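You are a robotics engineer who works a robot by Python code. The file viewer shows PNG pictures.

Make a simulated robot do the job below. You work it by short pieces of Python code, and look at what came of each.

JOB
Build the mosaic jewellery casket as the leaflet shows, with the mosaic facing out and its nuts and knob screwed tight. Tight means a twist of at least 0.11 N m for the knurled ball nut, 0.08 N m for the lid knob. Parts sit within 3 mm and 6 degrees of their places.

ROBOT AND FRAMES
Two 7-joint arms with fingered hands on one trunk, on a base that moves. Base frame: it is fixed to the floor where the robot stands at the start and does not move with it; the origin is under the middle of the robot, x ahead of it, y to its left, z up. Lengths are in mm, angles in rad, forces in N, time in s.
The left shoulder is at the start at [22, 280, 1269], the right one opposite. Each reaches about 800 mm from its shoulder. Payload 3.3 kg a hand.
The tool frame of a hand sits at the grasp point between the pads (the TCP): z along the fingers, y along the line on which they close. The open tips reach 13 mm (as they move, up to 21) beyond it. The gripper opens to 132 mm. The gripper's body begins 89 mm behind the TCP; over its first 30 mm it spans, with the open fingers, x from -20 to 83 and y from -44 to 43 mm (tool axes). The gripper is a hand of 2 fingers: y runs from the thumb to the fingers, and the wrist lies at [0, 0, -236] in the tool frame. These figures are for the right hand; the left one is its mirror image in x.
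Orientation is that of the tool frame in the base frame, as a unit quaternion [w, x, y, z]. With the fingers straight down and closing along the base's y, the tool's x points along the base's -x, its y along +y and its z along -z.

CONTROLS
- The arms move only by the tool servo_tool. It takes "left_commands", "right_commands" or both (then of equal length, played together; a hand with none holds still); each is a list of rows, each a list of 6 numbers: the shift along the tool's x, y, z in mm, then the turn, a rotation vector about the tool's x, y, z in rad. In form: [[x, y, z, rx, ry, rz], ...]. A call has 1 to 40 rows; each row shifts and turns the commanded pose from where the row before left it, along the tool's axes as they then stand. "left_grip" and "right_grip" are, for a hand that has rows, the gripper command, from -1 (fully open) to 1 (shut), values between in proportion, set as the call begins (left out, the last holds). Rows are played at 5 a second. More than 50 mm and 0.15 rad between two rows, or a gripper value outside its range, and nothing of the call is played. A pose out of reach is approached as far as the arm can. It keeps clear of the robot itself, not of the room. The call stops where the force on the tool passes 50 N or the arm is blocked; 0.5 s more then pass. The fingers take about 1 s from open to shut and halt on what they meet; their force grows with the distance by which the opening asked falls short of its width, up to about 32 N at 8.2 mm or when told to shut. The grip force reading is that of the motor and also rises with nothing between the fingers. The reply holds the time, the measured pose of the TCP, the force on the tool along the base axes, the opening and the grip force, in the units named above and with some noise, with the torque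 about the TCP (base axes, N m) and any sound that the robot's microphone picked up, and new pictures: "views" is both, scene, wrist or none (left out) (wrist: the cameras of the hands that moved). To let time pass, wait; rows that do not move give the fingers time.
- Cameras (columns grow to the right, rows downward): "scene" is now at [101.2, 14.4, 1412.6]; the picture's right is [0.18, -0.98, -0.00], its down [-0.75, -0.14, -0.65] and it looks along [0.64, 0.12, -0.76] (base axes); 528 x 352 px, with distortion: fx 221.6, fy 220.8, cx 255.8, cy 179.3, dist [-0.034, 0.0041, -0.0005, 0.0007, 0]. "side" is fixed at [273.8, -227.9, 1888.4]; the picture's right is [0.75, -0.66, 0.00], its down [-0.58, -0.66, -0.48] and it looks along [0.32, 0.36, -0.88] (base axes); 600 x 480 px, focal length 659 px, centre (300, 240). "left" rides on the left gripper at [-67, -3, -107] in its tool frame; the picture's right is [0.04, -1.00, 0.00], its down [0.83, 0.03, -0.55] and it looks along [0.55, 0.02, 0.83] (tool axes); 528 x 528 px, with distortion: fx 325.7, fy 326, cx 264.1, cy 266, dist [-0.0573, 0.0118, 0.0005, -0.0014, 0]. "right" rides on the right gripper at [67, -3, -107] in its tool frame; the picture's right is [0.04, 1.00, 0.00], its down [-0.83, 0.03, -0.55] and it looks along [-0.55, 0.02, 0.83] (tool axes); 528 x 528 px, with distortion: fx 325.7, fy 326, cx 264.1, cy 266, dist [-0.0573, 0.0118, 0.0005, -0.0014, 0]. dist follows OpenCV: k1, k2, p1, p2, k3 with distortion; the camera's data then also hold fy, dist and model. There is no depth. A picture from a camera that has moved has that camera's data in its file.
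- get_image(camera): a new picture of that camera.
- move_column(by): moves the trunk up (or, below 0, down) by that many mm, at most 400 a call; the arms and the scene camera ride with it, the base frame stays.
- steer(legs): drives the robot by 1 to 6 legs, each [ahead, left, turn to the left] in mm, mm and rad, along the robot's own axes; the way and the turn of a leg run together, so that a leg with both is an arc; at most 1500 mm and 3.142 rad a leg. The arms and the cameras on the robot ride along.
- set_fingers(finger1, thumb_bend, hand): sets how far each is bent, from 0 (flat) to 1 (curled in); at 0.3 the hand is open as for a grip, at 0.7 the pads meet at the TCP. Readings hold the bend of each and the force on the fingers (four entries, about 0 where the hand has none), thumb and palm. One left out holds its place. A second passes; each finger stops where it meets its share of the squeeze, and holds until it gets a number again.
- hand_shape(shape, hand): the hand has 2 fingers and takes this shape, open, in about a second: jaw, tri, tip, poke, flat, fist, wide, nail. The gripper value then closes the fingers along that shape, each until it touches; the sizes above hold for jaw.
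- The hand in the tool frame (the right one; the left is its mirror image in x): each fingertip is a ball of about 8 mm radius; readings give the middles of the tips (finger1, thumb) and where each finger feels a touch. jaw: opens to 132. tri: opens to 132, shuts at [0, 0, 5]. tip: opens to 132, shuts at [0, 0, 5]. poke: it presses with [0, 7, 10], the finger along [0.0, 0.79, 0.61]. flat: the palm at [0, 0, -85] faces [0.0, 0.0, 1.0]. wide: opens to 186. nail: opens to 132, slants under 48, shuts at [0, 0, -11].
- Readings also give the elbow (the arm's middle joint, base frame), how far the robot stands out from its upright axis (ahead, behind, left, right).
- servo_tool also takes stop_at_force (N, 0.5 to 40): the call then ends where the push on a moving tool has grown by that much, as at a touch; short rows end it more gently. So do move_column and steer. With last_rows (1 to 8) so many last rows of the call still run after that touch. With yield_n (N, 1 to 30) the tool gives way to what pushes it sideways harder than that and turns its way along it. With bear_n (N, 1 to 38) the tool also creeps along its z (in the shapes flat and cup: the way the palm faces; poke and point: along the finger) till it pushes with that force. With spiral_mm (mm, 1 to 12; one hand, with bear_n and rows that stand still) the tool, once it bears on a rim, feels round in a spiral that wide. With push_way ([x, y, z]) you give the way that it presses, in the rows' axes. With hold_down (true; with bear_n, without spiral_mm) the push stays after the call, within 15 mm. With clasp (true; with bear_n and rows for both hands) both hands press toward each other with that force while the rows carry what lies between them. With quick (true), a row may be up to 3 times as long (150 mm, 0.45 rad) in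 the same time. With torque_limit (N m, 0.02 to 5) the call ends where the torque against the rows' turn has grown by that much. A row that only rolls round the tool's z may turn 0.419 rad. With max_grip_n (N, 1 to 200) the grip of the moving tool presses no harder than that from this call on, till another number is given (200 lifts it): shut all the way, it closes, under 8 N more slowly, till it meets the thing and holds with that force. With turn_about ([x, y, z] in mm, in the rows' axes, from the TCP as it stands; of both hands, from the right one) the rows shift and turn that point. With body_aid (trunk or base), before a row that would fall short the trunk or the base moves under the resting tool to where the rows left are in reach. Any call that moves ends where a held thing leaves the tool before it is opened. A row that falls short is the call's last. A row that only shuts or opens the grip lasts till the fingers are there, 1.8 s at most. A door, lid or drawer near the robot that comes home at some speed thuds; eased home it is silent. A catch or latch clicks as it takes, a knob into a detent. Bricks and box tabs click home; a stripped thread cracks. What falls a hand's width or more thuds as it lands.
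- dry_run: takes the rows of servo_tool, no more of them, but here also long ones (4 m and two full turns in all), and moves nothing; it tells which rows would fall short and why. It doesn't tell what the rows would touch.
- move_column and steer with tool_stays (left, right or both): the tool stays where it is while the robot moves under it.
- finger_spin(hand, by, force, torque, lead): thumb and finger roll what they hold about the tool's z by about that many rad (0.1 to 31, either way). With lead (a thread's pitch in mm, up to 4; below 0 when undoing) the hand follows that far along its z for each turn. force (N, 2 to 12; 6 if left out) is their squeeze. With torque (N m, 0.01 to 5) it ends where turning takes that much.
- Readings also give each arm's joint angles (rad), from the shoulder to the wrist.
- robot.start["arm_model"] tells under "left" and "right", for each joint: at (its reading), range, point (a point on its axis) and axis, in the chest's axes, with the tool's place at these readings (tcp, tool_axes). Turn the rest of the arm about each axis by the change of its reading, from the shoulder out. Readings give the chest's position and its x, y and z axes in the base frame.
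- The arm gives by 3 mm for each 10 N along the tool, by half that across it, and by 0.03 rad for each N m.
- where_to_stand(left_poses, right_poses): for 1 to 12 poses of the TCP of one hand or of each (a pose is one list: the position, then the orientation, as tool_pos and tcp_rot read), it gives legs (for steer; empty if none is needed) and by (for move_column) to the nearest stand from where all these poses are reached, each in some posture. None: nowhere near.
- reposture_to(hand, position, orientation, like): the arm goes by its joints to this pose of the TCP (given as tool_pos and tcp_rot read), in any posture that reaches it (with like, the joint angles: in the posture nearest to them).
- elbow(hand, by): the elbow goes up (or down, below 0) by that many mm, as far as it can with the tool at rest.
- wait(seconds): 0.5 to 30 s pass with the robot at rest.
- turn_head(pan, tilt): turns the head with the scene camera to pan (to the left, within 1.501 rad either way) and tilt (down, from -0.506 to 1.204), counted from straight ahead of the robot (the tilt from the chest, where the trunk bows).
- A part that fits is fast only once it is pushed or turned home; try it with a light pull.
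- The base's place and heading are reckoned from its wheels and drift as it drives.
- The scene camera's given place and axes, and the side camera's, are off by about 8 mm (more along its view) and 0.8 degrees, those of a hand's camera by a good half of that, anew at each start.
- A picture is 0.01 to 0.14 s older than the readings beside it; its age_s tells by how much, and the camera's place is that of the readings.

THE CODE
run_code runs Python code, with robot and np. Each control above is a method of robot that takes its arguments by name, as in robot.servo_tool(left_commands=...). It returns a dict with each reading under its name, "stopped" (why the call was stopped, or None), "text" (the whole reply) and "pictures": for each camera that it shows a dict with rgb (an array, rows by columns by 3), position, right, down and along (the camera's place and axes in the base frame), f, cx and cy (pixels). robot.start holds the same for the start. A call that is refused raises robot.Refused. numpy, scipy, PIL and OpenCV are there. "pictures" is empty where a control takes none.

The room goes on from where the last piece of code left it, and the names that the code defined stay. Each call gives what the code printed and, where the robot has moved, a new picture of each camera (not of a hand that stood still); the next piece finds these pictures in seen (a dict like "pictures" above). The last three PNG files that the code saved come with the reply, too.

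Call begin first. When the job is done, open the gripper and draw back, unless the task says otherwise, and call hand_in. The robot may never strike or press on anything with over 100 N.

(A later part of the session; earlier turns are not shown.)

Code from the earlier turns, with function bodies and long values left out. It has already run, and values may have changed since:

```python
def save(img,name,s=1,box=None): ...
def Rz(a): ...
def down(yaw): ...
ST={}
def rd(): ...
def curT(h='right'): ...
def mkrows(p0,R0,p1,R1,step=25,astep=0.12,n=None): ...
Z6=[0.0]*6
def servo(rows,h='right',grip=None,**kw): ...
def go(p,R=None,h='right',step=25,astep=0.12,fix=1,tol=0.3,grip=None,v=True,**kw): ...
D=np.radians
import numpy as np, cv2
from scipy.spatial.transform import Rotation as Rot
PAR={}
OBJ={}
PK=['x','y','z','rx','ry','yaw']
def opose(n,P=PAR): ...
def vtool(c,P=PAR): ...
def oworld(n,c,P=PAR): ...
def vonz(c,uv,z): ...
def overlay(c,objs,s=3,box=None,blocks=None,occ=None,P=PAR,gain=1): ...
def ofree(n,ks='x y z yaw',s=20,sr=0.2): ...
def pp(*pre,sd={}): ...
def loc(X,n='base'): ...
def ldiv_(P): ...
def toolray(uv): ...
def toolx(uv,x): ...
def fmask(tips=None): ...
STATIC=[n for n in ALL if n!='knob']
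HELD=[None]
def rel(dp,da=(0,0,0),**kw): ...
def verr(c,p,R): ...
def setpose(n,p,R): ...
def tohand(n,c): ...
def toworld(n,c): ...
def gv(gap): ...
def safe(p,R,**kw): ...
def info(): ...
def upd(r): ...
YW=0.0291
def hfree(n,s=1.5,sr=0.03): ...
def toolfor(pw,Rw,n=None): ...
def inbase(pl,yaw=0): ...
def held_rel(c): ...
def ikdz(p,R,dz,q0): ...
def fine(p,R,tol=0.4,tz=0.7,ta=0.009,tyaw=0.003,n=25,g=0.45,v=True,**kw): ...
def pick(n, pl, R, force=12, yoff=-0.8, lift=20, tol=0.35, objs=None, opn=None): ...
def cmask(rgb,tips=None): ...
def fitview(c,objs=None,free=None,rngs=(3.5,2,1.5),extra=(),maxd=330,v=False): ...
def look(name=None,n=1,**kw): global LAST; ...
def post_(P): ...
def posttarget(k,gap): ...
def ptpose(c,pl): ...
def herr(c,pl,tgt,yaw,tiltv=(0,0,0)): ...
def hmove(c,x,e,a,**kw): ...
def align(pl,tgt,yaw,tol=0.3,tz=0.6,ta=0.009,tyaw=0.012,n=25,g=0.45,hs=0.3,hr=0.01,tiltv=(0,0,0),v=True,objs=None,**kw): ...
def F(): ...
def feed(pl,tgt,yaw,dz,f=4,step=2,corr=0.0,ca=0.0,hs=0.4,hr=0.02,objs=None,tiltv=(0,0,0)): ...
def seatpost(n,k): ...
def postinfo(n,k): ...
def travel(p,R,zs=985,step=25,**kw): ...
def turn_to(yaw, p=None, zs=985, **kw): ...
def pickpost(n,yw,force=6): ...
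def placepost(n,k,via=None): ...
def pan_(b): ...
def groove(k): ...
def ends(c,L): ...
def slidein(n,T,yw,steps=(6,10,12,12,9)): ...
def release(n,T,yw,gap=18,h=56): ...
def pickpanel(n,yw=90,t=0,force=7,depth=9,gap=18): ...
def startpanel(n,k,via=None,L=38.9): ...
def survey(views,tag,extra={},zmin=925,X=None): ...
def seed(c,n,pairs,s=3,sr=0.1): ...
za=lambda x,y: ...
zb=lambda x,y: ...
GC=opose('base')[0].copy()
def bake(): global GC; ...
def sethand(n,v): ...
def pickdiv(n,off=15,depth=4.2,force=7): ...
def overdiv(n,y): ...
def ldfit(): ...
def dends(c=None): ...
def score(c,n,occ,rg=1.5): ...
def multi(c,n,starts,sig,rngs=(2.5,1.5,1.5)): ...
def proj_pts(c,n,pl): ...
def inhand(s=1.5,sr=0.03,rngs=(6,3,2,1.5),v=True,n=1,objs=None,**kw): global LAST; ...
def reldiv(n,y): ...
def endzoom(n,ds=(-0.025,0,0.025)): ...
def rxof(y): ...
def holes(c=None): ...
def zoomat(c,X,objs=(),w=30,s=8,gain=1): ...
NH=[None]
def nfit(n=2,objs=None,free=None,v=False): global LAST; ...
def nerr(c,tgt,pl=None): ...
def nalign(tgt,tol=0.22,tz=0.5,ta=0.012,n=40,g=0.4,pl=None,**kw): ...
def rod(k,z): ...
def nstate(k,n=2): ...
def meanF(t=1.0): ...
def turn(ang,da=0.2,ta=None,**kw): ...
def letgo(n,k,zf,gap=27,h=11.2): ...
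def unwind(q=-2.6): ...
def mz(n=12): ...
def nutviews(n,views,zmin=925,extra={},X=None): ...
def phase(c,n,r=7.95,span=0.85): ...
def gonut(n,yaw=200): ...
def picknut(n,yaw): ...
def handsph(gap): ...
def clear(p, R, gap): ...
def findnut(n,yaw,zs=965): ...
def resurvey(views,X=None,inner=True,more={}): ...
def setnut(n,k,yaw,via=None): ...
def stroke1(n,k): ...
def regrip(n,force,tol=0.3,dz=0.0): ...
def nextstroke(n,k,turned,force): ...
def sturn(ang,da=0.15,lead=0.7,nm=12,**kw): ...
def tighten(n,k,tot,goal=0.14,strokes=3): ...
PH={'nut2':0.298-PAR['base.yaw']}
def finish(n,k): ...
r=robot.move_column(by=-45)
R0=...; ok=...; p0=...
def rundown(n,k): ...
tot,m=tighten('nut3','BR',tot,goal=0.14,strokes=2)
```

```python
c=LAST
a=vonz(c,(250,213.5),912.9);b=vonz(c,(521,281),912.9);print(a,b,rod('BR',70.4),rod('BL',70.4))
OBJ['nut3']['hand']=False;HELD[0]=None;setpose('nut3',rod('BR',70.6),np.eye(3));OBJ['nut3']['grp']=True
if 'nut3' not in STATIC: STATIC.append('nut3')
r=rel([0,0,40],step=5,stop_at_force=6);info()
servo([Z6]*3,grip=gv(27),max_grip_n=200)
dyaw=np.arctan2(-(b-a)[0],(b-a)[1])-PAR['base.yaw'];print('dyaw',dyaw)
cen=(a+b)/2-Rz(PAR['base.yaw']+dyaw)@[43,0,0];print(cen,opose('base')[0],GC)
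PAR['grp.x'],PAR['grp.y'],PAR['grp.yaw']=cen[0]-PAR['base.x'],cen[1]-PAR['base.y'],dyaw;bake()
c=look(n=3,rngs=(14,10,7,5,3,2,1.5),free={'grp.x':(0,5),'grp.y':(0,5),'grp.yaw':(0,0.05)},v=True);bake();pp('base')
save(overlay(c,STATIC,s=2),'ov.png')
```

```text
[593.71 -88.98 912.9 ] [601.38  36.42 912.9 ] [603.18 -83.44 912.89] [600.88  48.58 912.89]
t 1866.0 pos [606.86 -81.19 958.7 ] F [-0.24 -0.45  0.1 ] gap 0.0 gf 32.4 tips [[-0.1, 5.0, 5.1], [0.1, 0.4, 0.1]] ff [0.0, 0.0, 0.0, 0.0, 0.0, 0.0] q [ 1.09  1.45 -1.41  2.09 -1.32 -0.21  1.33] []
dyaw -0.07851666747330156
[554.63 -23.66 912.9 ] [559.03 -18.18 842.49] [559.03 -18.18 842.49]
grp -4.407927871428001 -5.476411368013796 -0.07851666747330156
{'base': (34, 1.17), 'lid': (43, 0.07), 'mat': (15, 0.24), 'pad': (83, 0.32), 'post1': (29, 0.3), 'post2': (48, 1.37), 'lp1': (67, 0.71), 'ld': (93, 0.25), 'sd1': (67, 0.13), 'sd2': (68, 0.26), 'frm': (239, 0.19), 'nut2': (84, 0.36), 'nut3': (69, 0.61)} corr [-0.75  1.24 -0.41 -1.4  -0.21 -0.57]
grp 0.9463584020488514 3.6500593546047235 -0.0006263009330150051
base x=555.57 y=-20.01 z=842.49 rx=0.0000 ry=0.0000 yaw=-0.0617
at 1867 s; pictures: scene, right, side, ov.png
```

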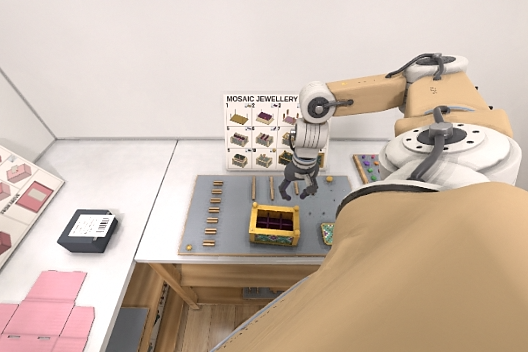

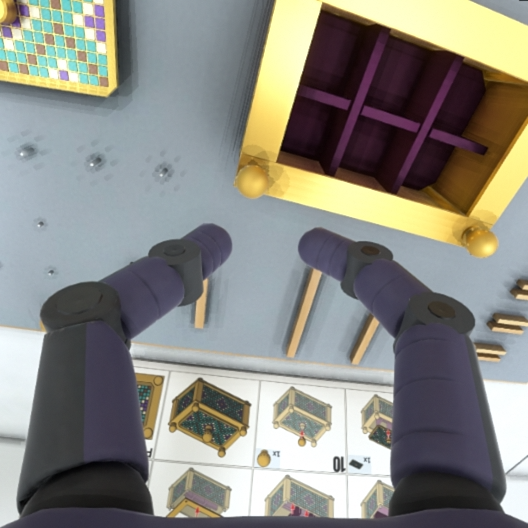

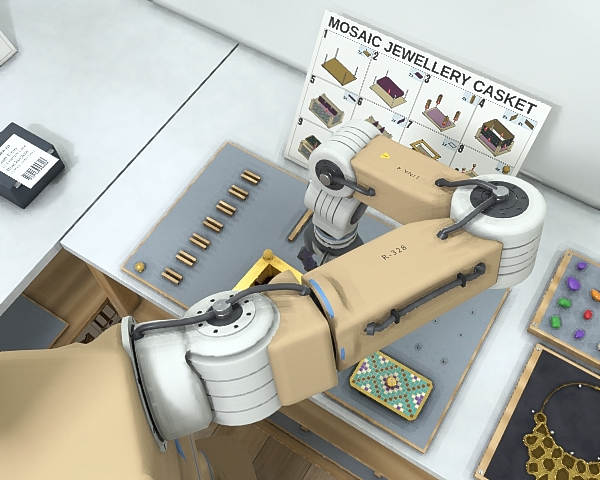

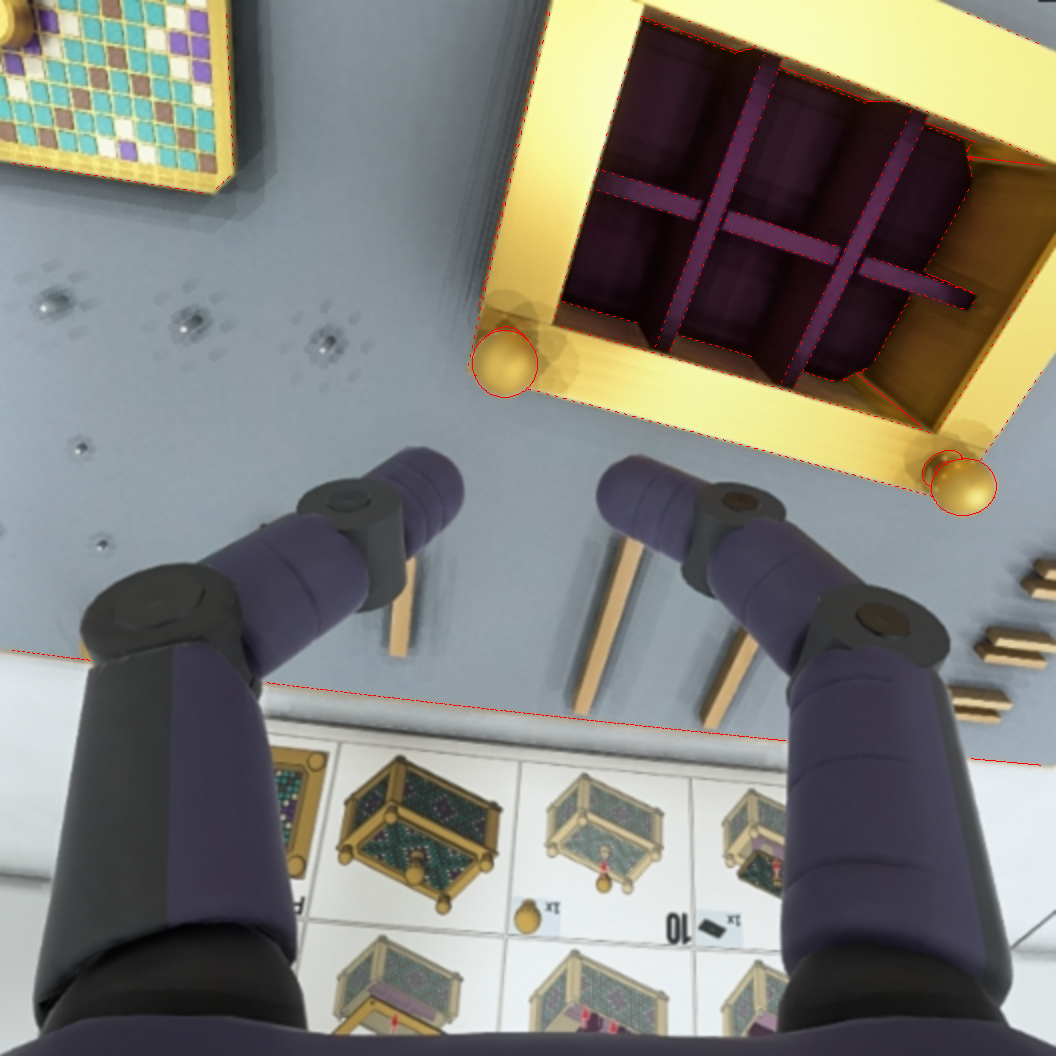

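```python
p0,R0=curT();safe([p0[0],p0[1],975],R0,step=10)
more={};more.update(ofree('nut3','x y z',s=0.7));more.update(ofree('nut2','x y z',s=0.5));more.update(ofree('nut4','x y z',s=0.5))
V=resurvey([(205,20,5,10),(205,90,5,10),(205,160,8,10),(205,225,8,10)],more=more)
for n in('nut2','nut3','nut4'): print(n,loc(opose(n)[0]).round(2),[phase(c,n) for c in V])
print(PH,PAR['base.yaw'])
```

```text
n 4597 mad px 0.154
grp 0.12003789375225485 0.11002904881139343 -0.0018311266418031295
frm [-0.03  0.58 59.2 ] [ 1.  1. -1.]
ld [ 0.47  0.4  35.31] [ 1.  4. -1.]
sd1 [ 0.66 21.31 35.35] [    4.    -1. -1572.]
sd2 [  0.51 -20.17  35.35] [    3.    -3. -1572.]
pad [ 0.42 -0.05  5.88] [ 0.  0. -5.]
sp1 [-0.72 66.53 55.86] [   -5.    -3. -1568.]
sp2 [ -0.55 -65.92  56.06] [   3.   -0. 1570.]
lp1 [-42.97  -0.29  56.09] [ 0. -6. -1.]
lp2 [42.61 -0.39 55.97] [  -2.    1. 3144.]
post1 [-42.64  66.84  56.71] [  0.   0. -21.]
post2 [42.75 66.4  56.75] [    0.     0. -1588.]
post3 [-43.33 -65.72  56.68] [   0.    0. 1592.]
post4 [ 43.07 -65.87  56.72] [   0.    0. 3140.]
base x=555.69 y=-19.90 z=842.49 rx=0.0000 ry=0.0000 yaw=-0.0635
nut2 [43.12 65.91 70.28] [(0.24, 14.3), (0.39, 1.1), (0.236, 20.4), (0.263, 11.2)]
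nut3 [ 42.98 -66.01  70.26] [(0.464, 23.8), (0.43, 15.3), (0.424, 16.0), (0.465, 12.5)]
nut4 [-43.04 -66.06  70.11] [(0.306, 13.3), (0.324, 15.9), (0.25, 3.4), (0.334, 16.3)]
{'nut2': 0.28481457729843646, 'nut4': 0.3851924088979085} -0.06354198977978774
at 1883 s; pictures: scene, right, side
```

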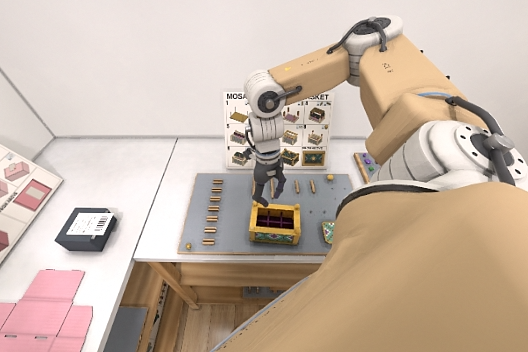

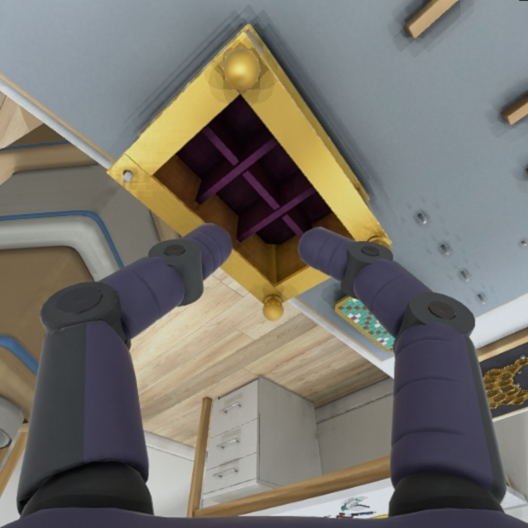

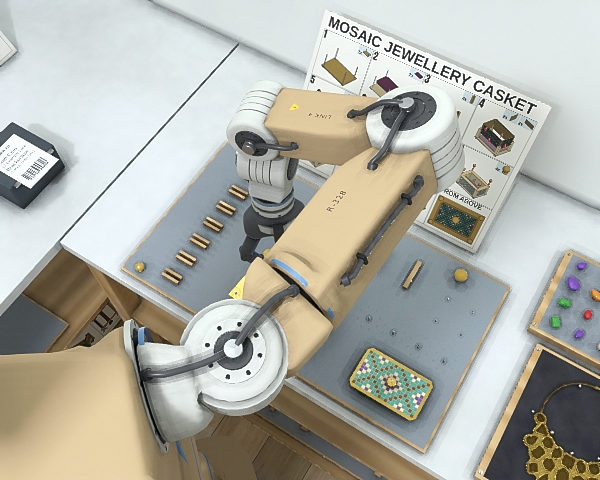

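```python
GS={'grp.x':(0,1.0),'grp.y':(0,1.0),'grp.yaw':(0,0.01)}
def axis(X,n=2):
    c=look(n=n,rngs=(6,4,3,2,1.5),free=GS)
    for m in OBJ:
        if OBJ[m].get('grp') and not OBJ[m]['hand']: setpose(m,*oworld(m,None))
    PAR.update({'grp.x':0.,'grp.y':0.,'grp.yaw':0.});globals()['GC']=opose('base')[0].copy()
    tp,tR=vtool(c);return tR.T@(X()-tp)      # tool frame
def grab(n,force,xo=0.2):
    p0,R0=curT();yaw=np.arctan2(-R0[1,0],-R0[0,0]);R=down(yaw);X=lambda:opose(n)[0];H=[]
    for i in range(40):
        o=axis(X);tp,tR=vtool(LAST);e=tR@(o-[xo,0.1,5]);a=Rot.from_matrix(R@tR.T).as_rotvec();a[2]=0;H.append(o.round(1))
        if abs(o[0]-xo)<0.2 and abs(o[1]-0.1)<0.5 and abs(o[2]-5)<0.5: break
        rel(e*(0.45 if np.linalg.norm(e)<1.5 else 0.75),np.where(np.abs(a)>0.012,a*0.6,0))
    ph=phase(LAST,n);servo([Z6]*3,grip=1,max_grip_n=force);o2=axis(X);print('grab',len(H),o,o2,'gap',ST['right_finger_gap'],ph);return o2
def twist(n,o,ang,da=0.1,nm=6,lead=0.0,tl=0.2):
    k=int(np.ceil(abs(ang)/da));q0=ST['right_joint angles'][6]
    r=servo([[0,0,lead*ang/k/6.283,0,0,ang/k]]*k,turn_about=[float(o[0]),float(o[1]),0.],torque_limit=tl)
    ex=[l for l in r['text'].split('\n') if not l.startswith(('left_','right_','t:','trunk','robot x','stands','chest','head','right joints','stop'))]
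    m0=r['right_moment'][2];m,f=mz(nm-1);m=(m*(nm-1)+m0)/nm;o=axis(lambda:opose(n)[0])
    print('turned',round(ST['right_joint angles'][6]-q0,2),'q7',ST['right_joint angles'][6],'Mz',round(m,3),'F',f.round(1),'gap',ST['right_finger_gap'],'off',o.round(1),phase(LAST,n),ex);return r,m,o
def openup(gap=27): servo([Z6]*3,grip=gv(gap),max_grip_n=200)
setpose('nut3',rod('BR',70.3),np.eye(3))
gonut('nut3',215)
o=grab('nut3',16)
for i in range(8):
    r,m,o=twist('nut3',o,0.5,lead=0.7)
    if m>0.055 or abs(o[0])>1.2 or r['stopped'] or ST['right_joint angles'][6]>2.2: break
openup()
```

```text
grab 2 [ 0.18 -0.32  4.56] [-0.08 -0.45  4.7 ] gap 12.0 (0.445, 21.1)
turned 0.51 q7 -1.77 Mz 0.013 F [1.7 1.4 0.1] gap 12.0 off [ 1.2 -0.7  4.6] (0.416, 13.4) []
turned 0.5 q7 -1.274 Mz 0.007 F [ 2.8 -0.1 -0. ] gap 11.8 off [ 0.4 -0.4  4.6] (0.484, 17.0) []
turned 0.5 q7 -0.77 Mz 0.052 F [ 1.8 -0.3  0. ] gap 11.8 off [ 0.3 -0.4  4.3] (0.521, 19.7) []
turned 0.5 q7 -0.272 Mz 0.058 F [ 2.5  0.6 -0.3] gap 11.8 off [ 0.2 -0.5  4.5] (0.043, 18.1) []
at 1912 s; pictures: scene, right, side
```

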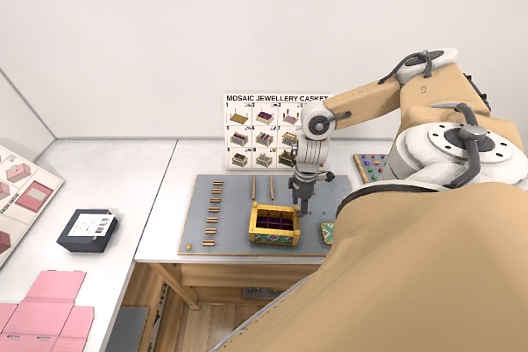

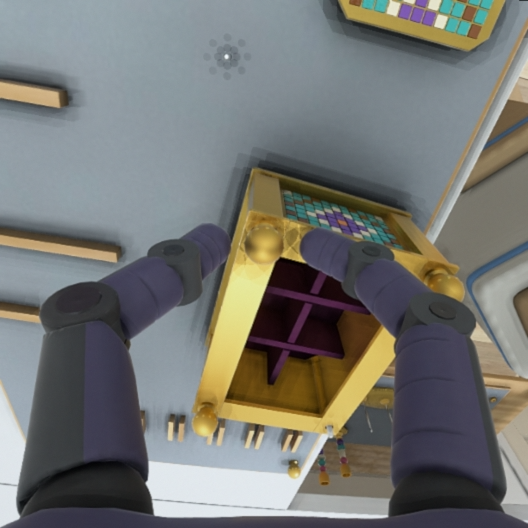

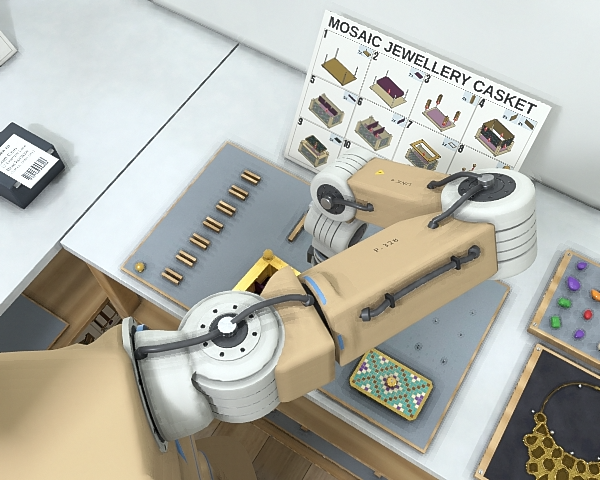

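```python
def final(n,goal=0.142,force=30,first=0.5):
    for g in range(3):
        o=grab(n,force);m=0;ang=first
        while abs(o[0])<1.3 and ST['right_joint angles'][6]<2.6:
            r,m,o=twist(n,o,ang,da=0.08,nm=6 if m<0.1 else 10)
            if m>goal or r['stopped']:
                openup();return m
            ang=float(np.clip((goal+0.008-m)/0.075,0.12,0.45))
        openup();first=0.2
        if ST['right_joint angles'][6]>1.8: rel([0,0,1.5]);unwind(-1.5)
    return m
m=final('nut3');print(m,mz(10))
```

```text
grab 3 [0.17 0.02 4.56] [0.9  0.24 4.51] gap 12.1 (0.067, 20.1)
turned 0.49 q7 0.218 Mz 0.103 F [ 0.4  5.2 -0.1] gap 12.0 off [1.9 0.5 4.4] (0.268, 18.7) []
grab 7 [0.17 0.42 5.04] [0.97 0.48 4.56] gap 12.5 (0.262, 19.1)
turned 0.19 q7 0.41 Mz 0.075 F [-1.5  2.2  0.4] gap 11.9 off [0.3 0.8 4.6] (0.252, 18.8) []
turned 0.45 q7 0.86 Mz 0.142 F [-1.6 -0.7 -0.2] gap 12.3 off [0.7 0.4 4.6] (0.364, 21.1) []
turned 0.11 q7 0.972 Mz 0.15 F [-2.4  1.7  0.1] gap 12.4 off [0.7 0.4 4.7] (0.251, 22.4) []
0.15000000000000002 (-0.009999999999999998, array([0.12, 0.16, 0.13]))
at 1945 s; pictures: scene, right, side
```

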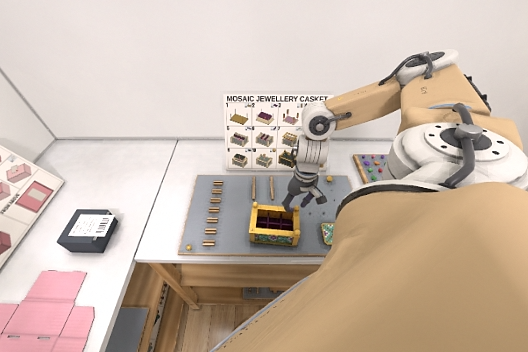

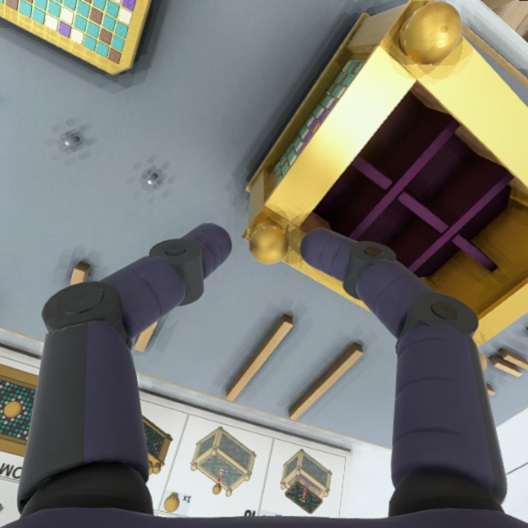

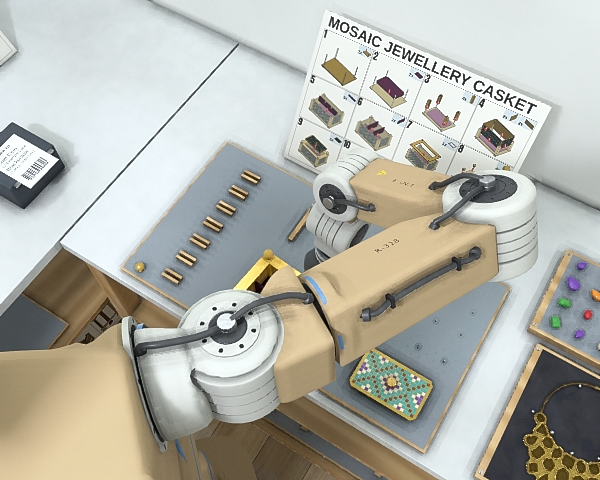

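```python
rel([0,0,32],step=6)
c=look(n=3,rngs=(5,4,3,2,1.5),free=GS);bake();PH['nut3']=phase(c,'nut3')[0]-PAR['base.yaw'];print(PH);pp('base')
p0,R0=curT();safe([p0[0],p0[1],970],R0,step=12)
safe([540,100,970],Rz(YW)@down(D(150)),step=18,astep=0.1)
ok=findnut('nut1',245,zs=960);print(ok);info()
if ok:
    c=picknut('nut1',245);im=zoomat(c,oworld('nut1',c)[0],['nut1'],w=50,s=6)
    p0,R0=curT();go([p0[0],p0[1],955],R0,fix=0,v=False,step=10,stop_at_force=5)
    assert curT()[0][2]>950
    X=rod('FL',0);safe([X[0],X[1],955],Rz(YW)@down(D(255)),step=12,astep=0.08)
    c=nfit(n=4,v=True,free={'grp.x':(0,0.5),'grp.y':(0,0.5),'grp.yaw':(0,0.004)});bake();info()
    p0,R0=curT();rows=mkrows(p0,R0,rod('FL',76),R0,400,1)+[[0,0,0,0,0,0.4]]*12
    print(robot.dry_run(right_commands=rows)['text'].split('\n')[0][:400])
    ok,im0=setnut('nut1','FL',255);print(ok)
    save(np.hstack([im,im0,zoomat(LAST,rod('FL',66),['nut1','frm'],w=50,s=6)]),'ov.png')
```

```text
grp -0.16470499344414613 0.048150848578383657 -0.00020784654010739257
{'nut2': 0.28481457729843646, 'nut4': 0.3851924088979085, 'nut3': 0.32288883509303534}
base x=555.55 y=-21.82 z=842.49 rx=0.0000 ry=0.0000 yaw=-0.0669
nut1 [-0.13  0.26  0.  ] (51.06003291947166, 0.19570084989788378)
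nut1 [-0.12  0.05  0.  ] (39.18207458009566, 0.3138390474903487)
True
t 1961.8 pos [483.2  245.34 867.7 ] F [-0.08  0.44  0.  ] gap 27.0 gf 0.0 tips [[-0.4, 22.7, 5.0], [0.0, -21.8, 4.9]] ff [0.0, 0.0, 0.0, 0.0, 0.1, 0.1] q [ 1.47  0.09 -2.23  1.2  -0.9   0.12 -2.23] []
fine [0.65, 0.6, 0.62, 0.38, 0.23] [-0.2  -0.12  0.12] [-3.5  3.3 -3.1]
nut1 x=1.17 y=0.09 z=-6.49 rx=-0.0023 ry=-0.0030 yaw=1.9747
t 1967.2 pos [481.78 244.4  860.1 ] F [-0.5 -1.   0.1] gap 11.8 gf 7.2 tips [[0.7, 14.5, 4.8], [-0.4, -13.0, 4.4]] ff [6.1, 0.0, 0.1, 0.1, 6.1, 0.1] q [ 1.45  0.09 -2.24  1.19 -0.89  0.11 -2.23] [('right_touch', [[-1.0, 8.8, 5.1], [0.8, -6.7, 5.1]])]
nut1 x=1.65 y=0.88 z=-6.48 rx=-0.0023 ry=-0.0029 yaw=1.9747
[0.28, 30.6]
{'base': (49, 0.26), 'mat': (92, 0.05), 'pad': (25, 0.68), 'post1': (116, 0.16), 'post2': (111, 0.48), 'sp1': (21, 0.99), 'ld': (56, 0.17), 'sd1': (23, 0.15), 'sd2': (23, 0.13), 'frm': (268, 0.16), 'nut2': (82, 0.42), 'nut4': (93, 0.26)} corr [ 0.33 -0.17 -0.03  0.98 -0.12  0.28]
grp 0.01155931955012032 0.121646173313715 0.0005913173458260305
t 1975.8 pos [519.25  44.8  954.1 ] F [ 0.49 -0.46  0.7 ] gap 11.8 gf 6.8 tips [[0.7, 14.5, 4.8], [-0.4, -13.0, 4.4]] ff [6.2, 0.0, 0.0, 0.0, 6.2, 0.0] q [ 1.7   0.85 -2.16  2.17 -1.1  -0.2  -2.34] [('right_touch', [[0.0, 9.3, 4.6], [0.5, -7.0, 5.3]])]
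every row is in reach
t 1977.7 pos [515.63  47.01 939.2 ] F [-0.48  0.14 -0.4 ] gap 11.8 gf 6.4 tips [[0.7, 14.5, 4.8], [-0.4, -13.0, 4.4]] ff [6.1, 0.0, 0.0, 0.0, 6.1, 0.0] q [ 1.65  0.83 -2.16  2.14 -1.08 -0.24 -2.34] [('right_touch', [[0.0, 8.0, 5.6], [1.1, -7.4, 5.3]])]
{'base': (50, 0.24), 'mat': (101, 0.09), 'pad': (22, 0.86), 'post1': (114, 0.2), 'post2': (113, 0.61), 'sp1': (26, 1.17), 'ld': (53, 0.18), 'sd1': (15, 0.14), 'sd2': (28, 0.1), 'frm': (257, 0.14), 'nut2': (84, 0.39), 'nut4': (89, 0.3)} corr [ 1.09 -0.1   0.53  0.7  -0.44 -0.7 ]
nut1 x=1.70 y=1.05 z=-6.48 rx=-0.0024 ry=-0.0029 yaw=1.9747
[0.42, 21.0]
nalign [2.2, 0.69, 0.23] [ 0.19 -0.12 -0.51] [ 1.9 -4.7  0. ] [0.34, 26.2]
nut1 x=1.61 y=1.20 z=-6.48 rx=-0.0023 ry=-0.0027 yaw=1.9747
foot [-0.06  0.77 66.13] tilt [ 2. -5.  0.] F [ 0.4 -0.1 -0.6] M [0.02, -0.02, -0.01] gap 11.8 q7 -2.367 ih [ 1.59  1.15 -6.49] [0.39, 24.2]
foot [-0.39 -0.34 64.66] tilt [ 2. -5.  0.] F [-0.4 -0.  -0.2] M [0.0, -0.02, -0.02] gap 11.8 q7 -2.368 ih [ 1.58  1.09 -6.49] [0.42, 22.9]
foot [ 0.08 -0.62 63.35] tilt [ 2. -5.  0.] F [ 0.   0.  -0.4] M [0.03, -0.07, -0.04] gap 11.8 q7 -2.374 ih [ 1.57  1.13 -6.49] [0.32, 27.0]
foot [-0.46 -0.23 62.6 ] tilt [ 3. -5.  0.] F [-0.1 -0.1 -0.2] M [0.0, 0.01, -0.02] gap 10.7 q7 -2.374 ih [ 1.73  0.75 -6.48] [0.23, 23.8]
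foot [-0.5  -0.23 62.6 ] tilt [ 3. -5.  0.] F [-0.4 -0.2 -0.1] M [-0.02, 0.0, 0.01] gap 10.7 q7 -2.374 ih [ 1.73  0.74 -6.48] [0.22, 24.0]
foot [-0.62  0.37 62.38] tilt [ 3. -5.  0.] F [ 0.5 -0.2  0.1] M [0.01, -0.02, -0.01] gap 10.5 q7 -2.374 ih [ 1.81  0.67 -6.47] [0.36, 16.6]
foot [ 0.22  0.13 62.04] tilt [ 3. -5.  0.] F [-0.5 -0.  -0. ] M [-0.01, -0.02, 0.0] gap 10.5 q7 -2.379 ih [ 1.81  0.61 -6.47] [0.32, 19.0]
True
at 1991 s; pictures: scene, right, side, ov.png
```

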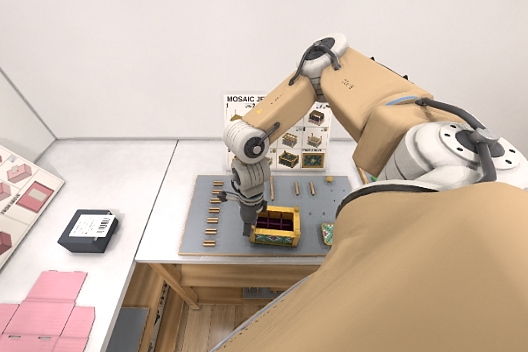

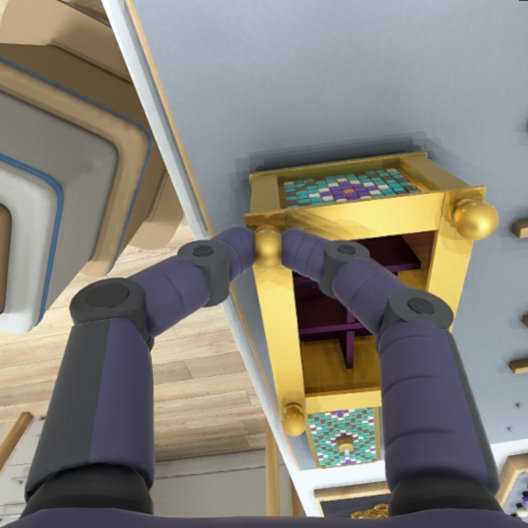

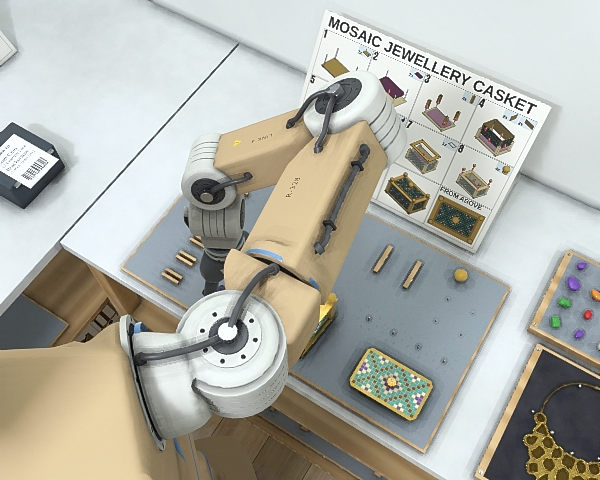

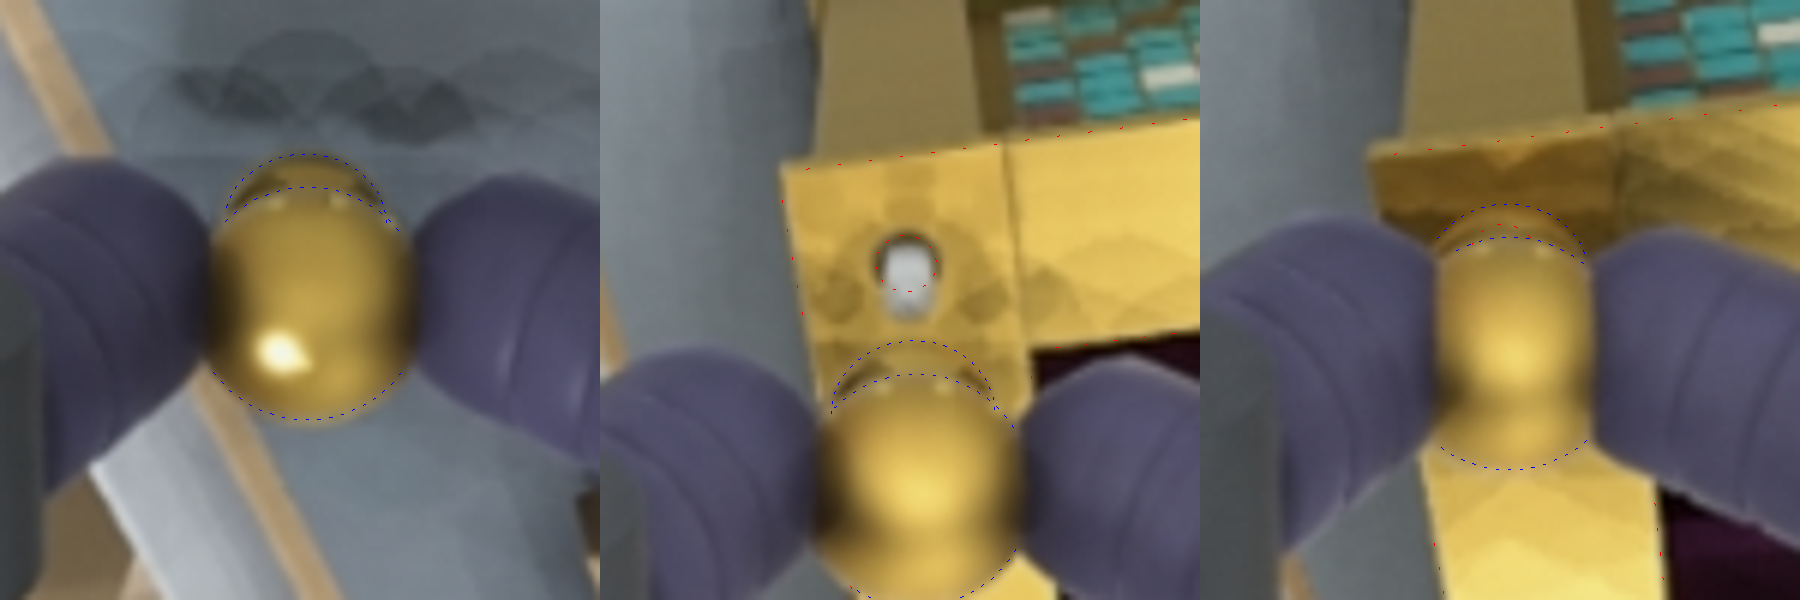

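```python
rd();info();c=nfit(n=6)
o=axis(lambda:rod('FL',72.2),n=4);print('rod axis at nut height, tool frame',o,'in-hand',[PAR['nut1.'+k] for k in PK])
save(np.hstack([zoomat(LAST,rod('FL',70),[],w=50,s=8),zoomat(LAST,rod('FL',70),['nut1','frm'],w=50,s=8)]),'ov.png')
```

```text
t 1991.0 pos [516.87  48.41 922.  ] F [ 0.26 -0.18  0.5 ] gap 10.5 gf 7.2 tips [[-0.5, 11.2, 4.2], [-0.2, -9.7, 2.3]] ff [4.3, 0.1, 0.0, 0.0, 4.4, 0.0] q [ 1.59  0.81 -2.17  2.08 -1.04 -0.27 -2.38] [('right_touch', [[-0.3, 8.0, 3.5], [0.4, -6.9, 1.9]])]
rod axis at nut height, tool frame [-2.12  0.35  7.45] in-hand [1.8081298853388923, 0.5940399306974652, -6.470173384289679, -0.002434846060495335, -0.0035553030054844494, 1.9747383163466603]
at 1991 s; pictures: scene, side, ov.png
```

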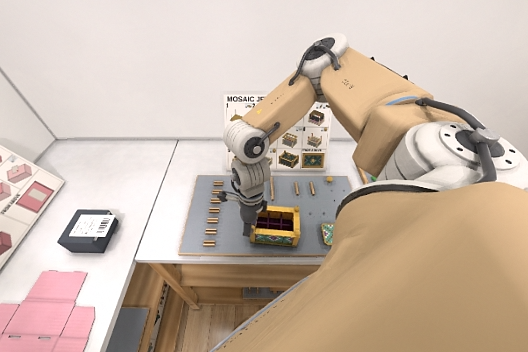

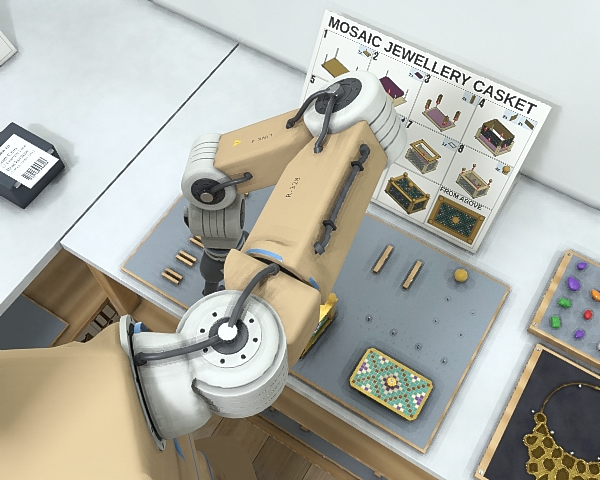

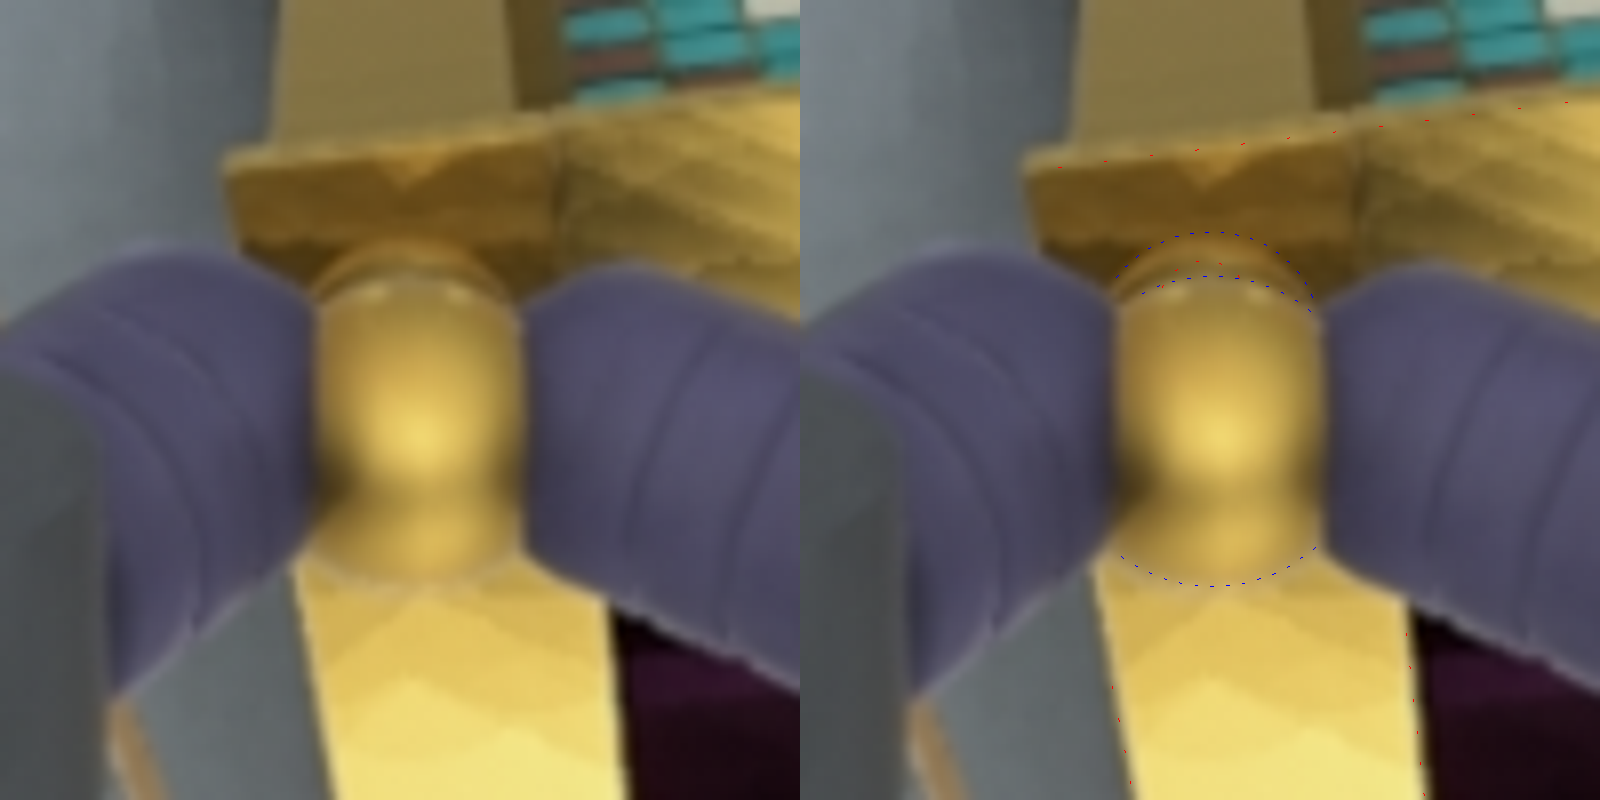

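```python
r=rel([0,0,5],step=0.7,stop_at_force=3);print(meanF());info()
r=rel([0,0,8],step=2,stop_at_force=3);info()
tt=[]
for i in range(10):
    rd();t=ST.get('right_touch')
    if t and all(t): tt.append(t)
print(np.mean(tt,0).round(2),ST['right_fingertips'])
c=look(n=6,rngs=(5,4,3,2,1.5))
for z0,x0 in((-4.4,0.5),(-6.5,1.7)):
    multi(c,'nut1',[[x0,0.8,z0,0,0,1.9747]],[1,0.5,1.5,0.05,0.05,1e-4],rngs=(3,2,1.5,1.5));pp('nut1');print(c['hres'])
save(np.hstack([zoomat(c,oworld('nut1',c)[0],[],w=50,s=8),zoomat(c,oworld('nut1',c)[0],['nut1','frm'],w=50,s=8)]),'ov.png')
```

```text
[-0.06  0.11 -0.35]
t 1993.8 pos [516.45  49.47 927.6 ] F [-0.17 -0.58  0.4 ] gap 10.5 gf 7.2 tips [[-0.5, 11.2, 4.2], [-0.2, -9.7, 2.3]] ff [4.2, 0.1, 0.0, 0.0, 4.2, 0.0] q [ 1.6   0.81 -2.17  2.1  -1.05 -0.26 -2.37] [('right_touch', [[0.7, 7.9, 3.8], [0.0, -6.9, 2.7]])]
t 1994.9 pos [515.8   48.31 934.  ] F [-0.17  1.2  -0.7 ] gap 10.5 gf 7.3 tips [[-0.5, 11.2, 4.2], [-0.2, -9.7, 2.3]] ff [4.3, 0.1, 0.1, 0.1, 4.3, 0.0] q [ 1.62  0.82 -2.16  2.12 -1.07 -0.25 -2.35] [('right_touch', [[0.5, 7.7, 4.2], [-0.6, -6.6, 2.8]])]
[[-0.31  8.3   4.27]
 [-0.17 -6.71  3.27]] [[-0.5, 11.9, 4.8], [-0.1, -8.6, 4.2]]
nut1 x=0.63 y=1.03 z=-4.88 rx=-0.0435 ry=-0.0497 yaw=1.9747
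[0.18, 22.9]
nut1 x=1.31 y=1.11 z=-6.12 rx=-0.0007 ry=-0.0565 yaw=1.9747
[0.28, 19.2]
at 2000 s; pictures: scene, right, side, ov.png
```

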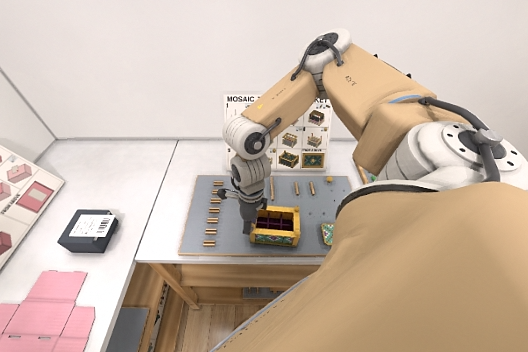

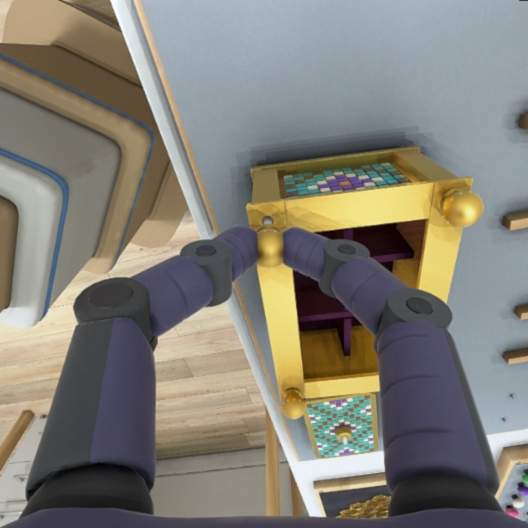

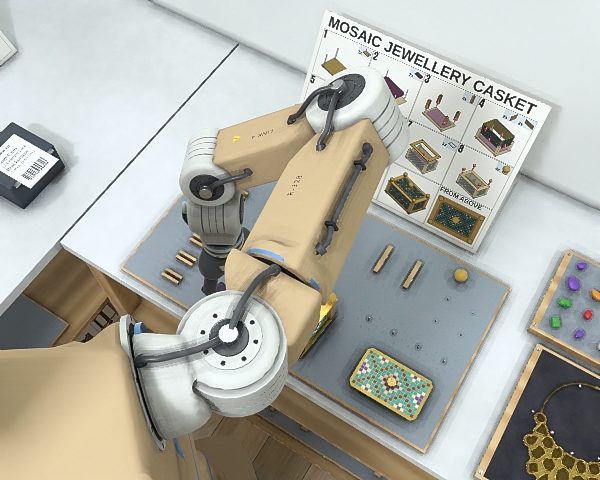

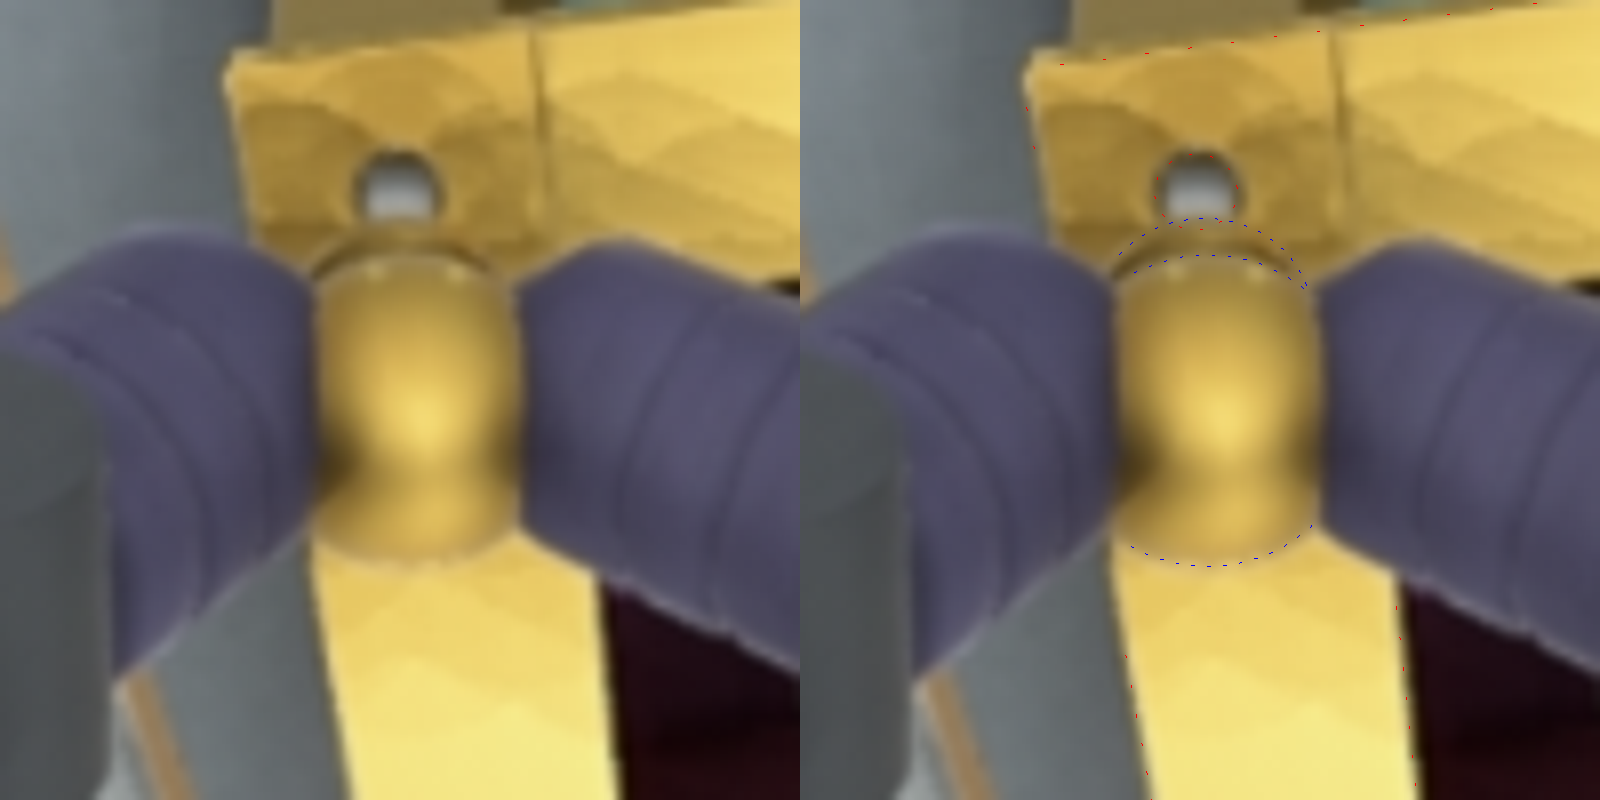

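```python
NH[0]=[0.55,1.03,-4.7,-0.02,-0.06,1.9747];sethand('nut1',NH[0])
c=nalign(rod('FL',67.6),tol=0.3,tz=0.9,ta=0.012,stop_at_force=2.5)
def lowernut(n,k,steps=(2.2,2,1.2,0.7,0.6,0.6,0.6,0.6)):
    f0=meanF()
    for dz in steps:
        e,a,x=nerr(LAST,rod(k,0));e=e*0.5;e[2]=-dz
        r=rel(e,step=0.5,stop_at_force=2.5);f=meanF(0.6);x=nstate(k)
        if f[2]-f0[2]>1.0 or x[2]<60.7: break
    return x,f-f0
if c['ok']: print(lowernut('nut1','FL'))
info();save(np.hstack([zoomat(LAST,rod('FL',70),[],w=50,s=7),zoomat(LAST,rod('FL',70),['nut1','frm'],w=50,s=7)]),'ov.png')
```

```text
nalign [0.72, 0.17, 0.43, 0.25] [-0.23  0.09 -0.45] [ 5.2 -9.9  0. ] [0.24, 22.9]
nut1 x=0.50 y=1.05 z=-4.70 rx=-0.0200 ry=-0.0595 yaw=1.9747
foot [ 0.21 -0.32 65.93] tilt [  6. -10.   0.] F [-0.1  0.2 -0.3] M [0.03, 0.02, -0.01] gap 7.3 q7 -2.375 ih [ 0.51  1.05 -4.7 ] [0.3, 21.4]
foot [ 0.05  0.36 64.54] tilt [  6. -10.   0.] F [ 0.1 -0.1  0. ] M [0.0, 0.0, 0.02] gap 7.3 q7 -2.377 ih [ 0.52  1.02 -4.7 ] [0.27, 21.0]
foot [ 0.51 -0.19 62.52] tilt [  6. -10.   0.] F [-0.  -0.3 -0.3] M [-0.03, -0.02, 0.01] gap 7.2 q7 -2.386 ih [ 0.49  0.9  -4.7 ] [0.28, 18.5]
foot [ 0.53 -0.18 62.54] tilt [  6. -10.   0.] F [ 0.2 -0.  -0.2] M [0.01, 0.0, -0.03] gap 7.2 q7 -2.386 ih [ 0.5  0.9 -4.7] [0.28, 17.0]
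STOPPED: stopped in row 2 (right hand): the force on the tool changed by as much as was asked; the commanded pose now lies on the row's line, as far along as the tool got
foot [ 0.28  0.14 61.44] tilt [  6. -10.   0.] F [ 0.3 -0.3 -1.2] M [0.01, -0.03, 0.01] gap 6.3 q7 -2.386 ih [ 0.45  0.66 -4.71] [0.35, 16.3]
foot [ 0.21 -0.03 61.57] tilt [ 5. -9.  0.] F [ 2.   0.6 -1.7] M [0.03, -0.01, 0.03] gap 6.2 q7 -2.382 ih [ 0.34  0.96 -4.72] [0.63, 10.3]
STOPPED: stopped in row 2 (right hand): the force on the tool changed by as much as was asked; the commanded pose now lies on the row's line, as far along as the tool got
foot [ 0.12  0.05 61.42] tilt [ 5. -9.  0.] F [ 0.9  0.5 -0.7] M [-0.01, -0.01, -0.04] gap 6.2 q7 -2.384 ih [ 0.38  0.86 -4.71] [0.49, 12.0]
foot [ 0.15  0.13 61.14] tilt [ 6. -9.  0.] F [ 0.7 -0.6  1.1] M [-0.03, -0.03, 0.01] gap 6.2 q7 -2.386 ih [ 0.56  0.86 -4.7 ] [0.24, 22.8]
(array([ 0.15,  0.13, 61.14]), array([ 0.71, -0.44,  1.43]))
t 2015.4 pos [516.23  47.66 919.3 ] F [ 0.4  -1.47  0.7 ] gap 6.2 gf 7.1 tips [[0.1, 11.0, 4.2], [0.8, -9.7, 4.7]] ff [6.4, 0.1, 0.0, 0.0, 5.6, 0.1] q [ 1.57  0.84 -2.17  2.13 -1.01 -0.36 -2.39] [('right_touch', [[0.4, 9.8, 5.1], [-0.7, -6.7, 4.2]])]
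at 2015 s; pictures: scene, right, side, ov.png
```

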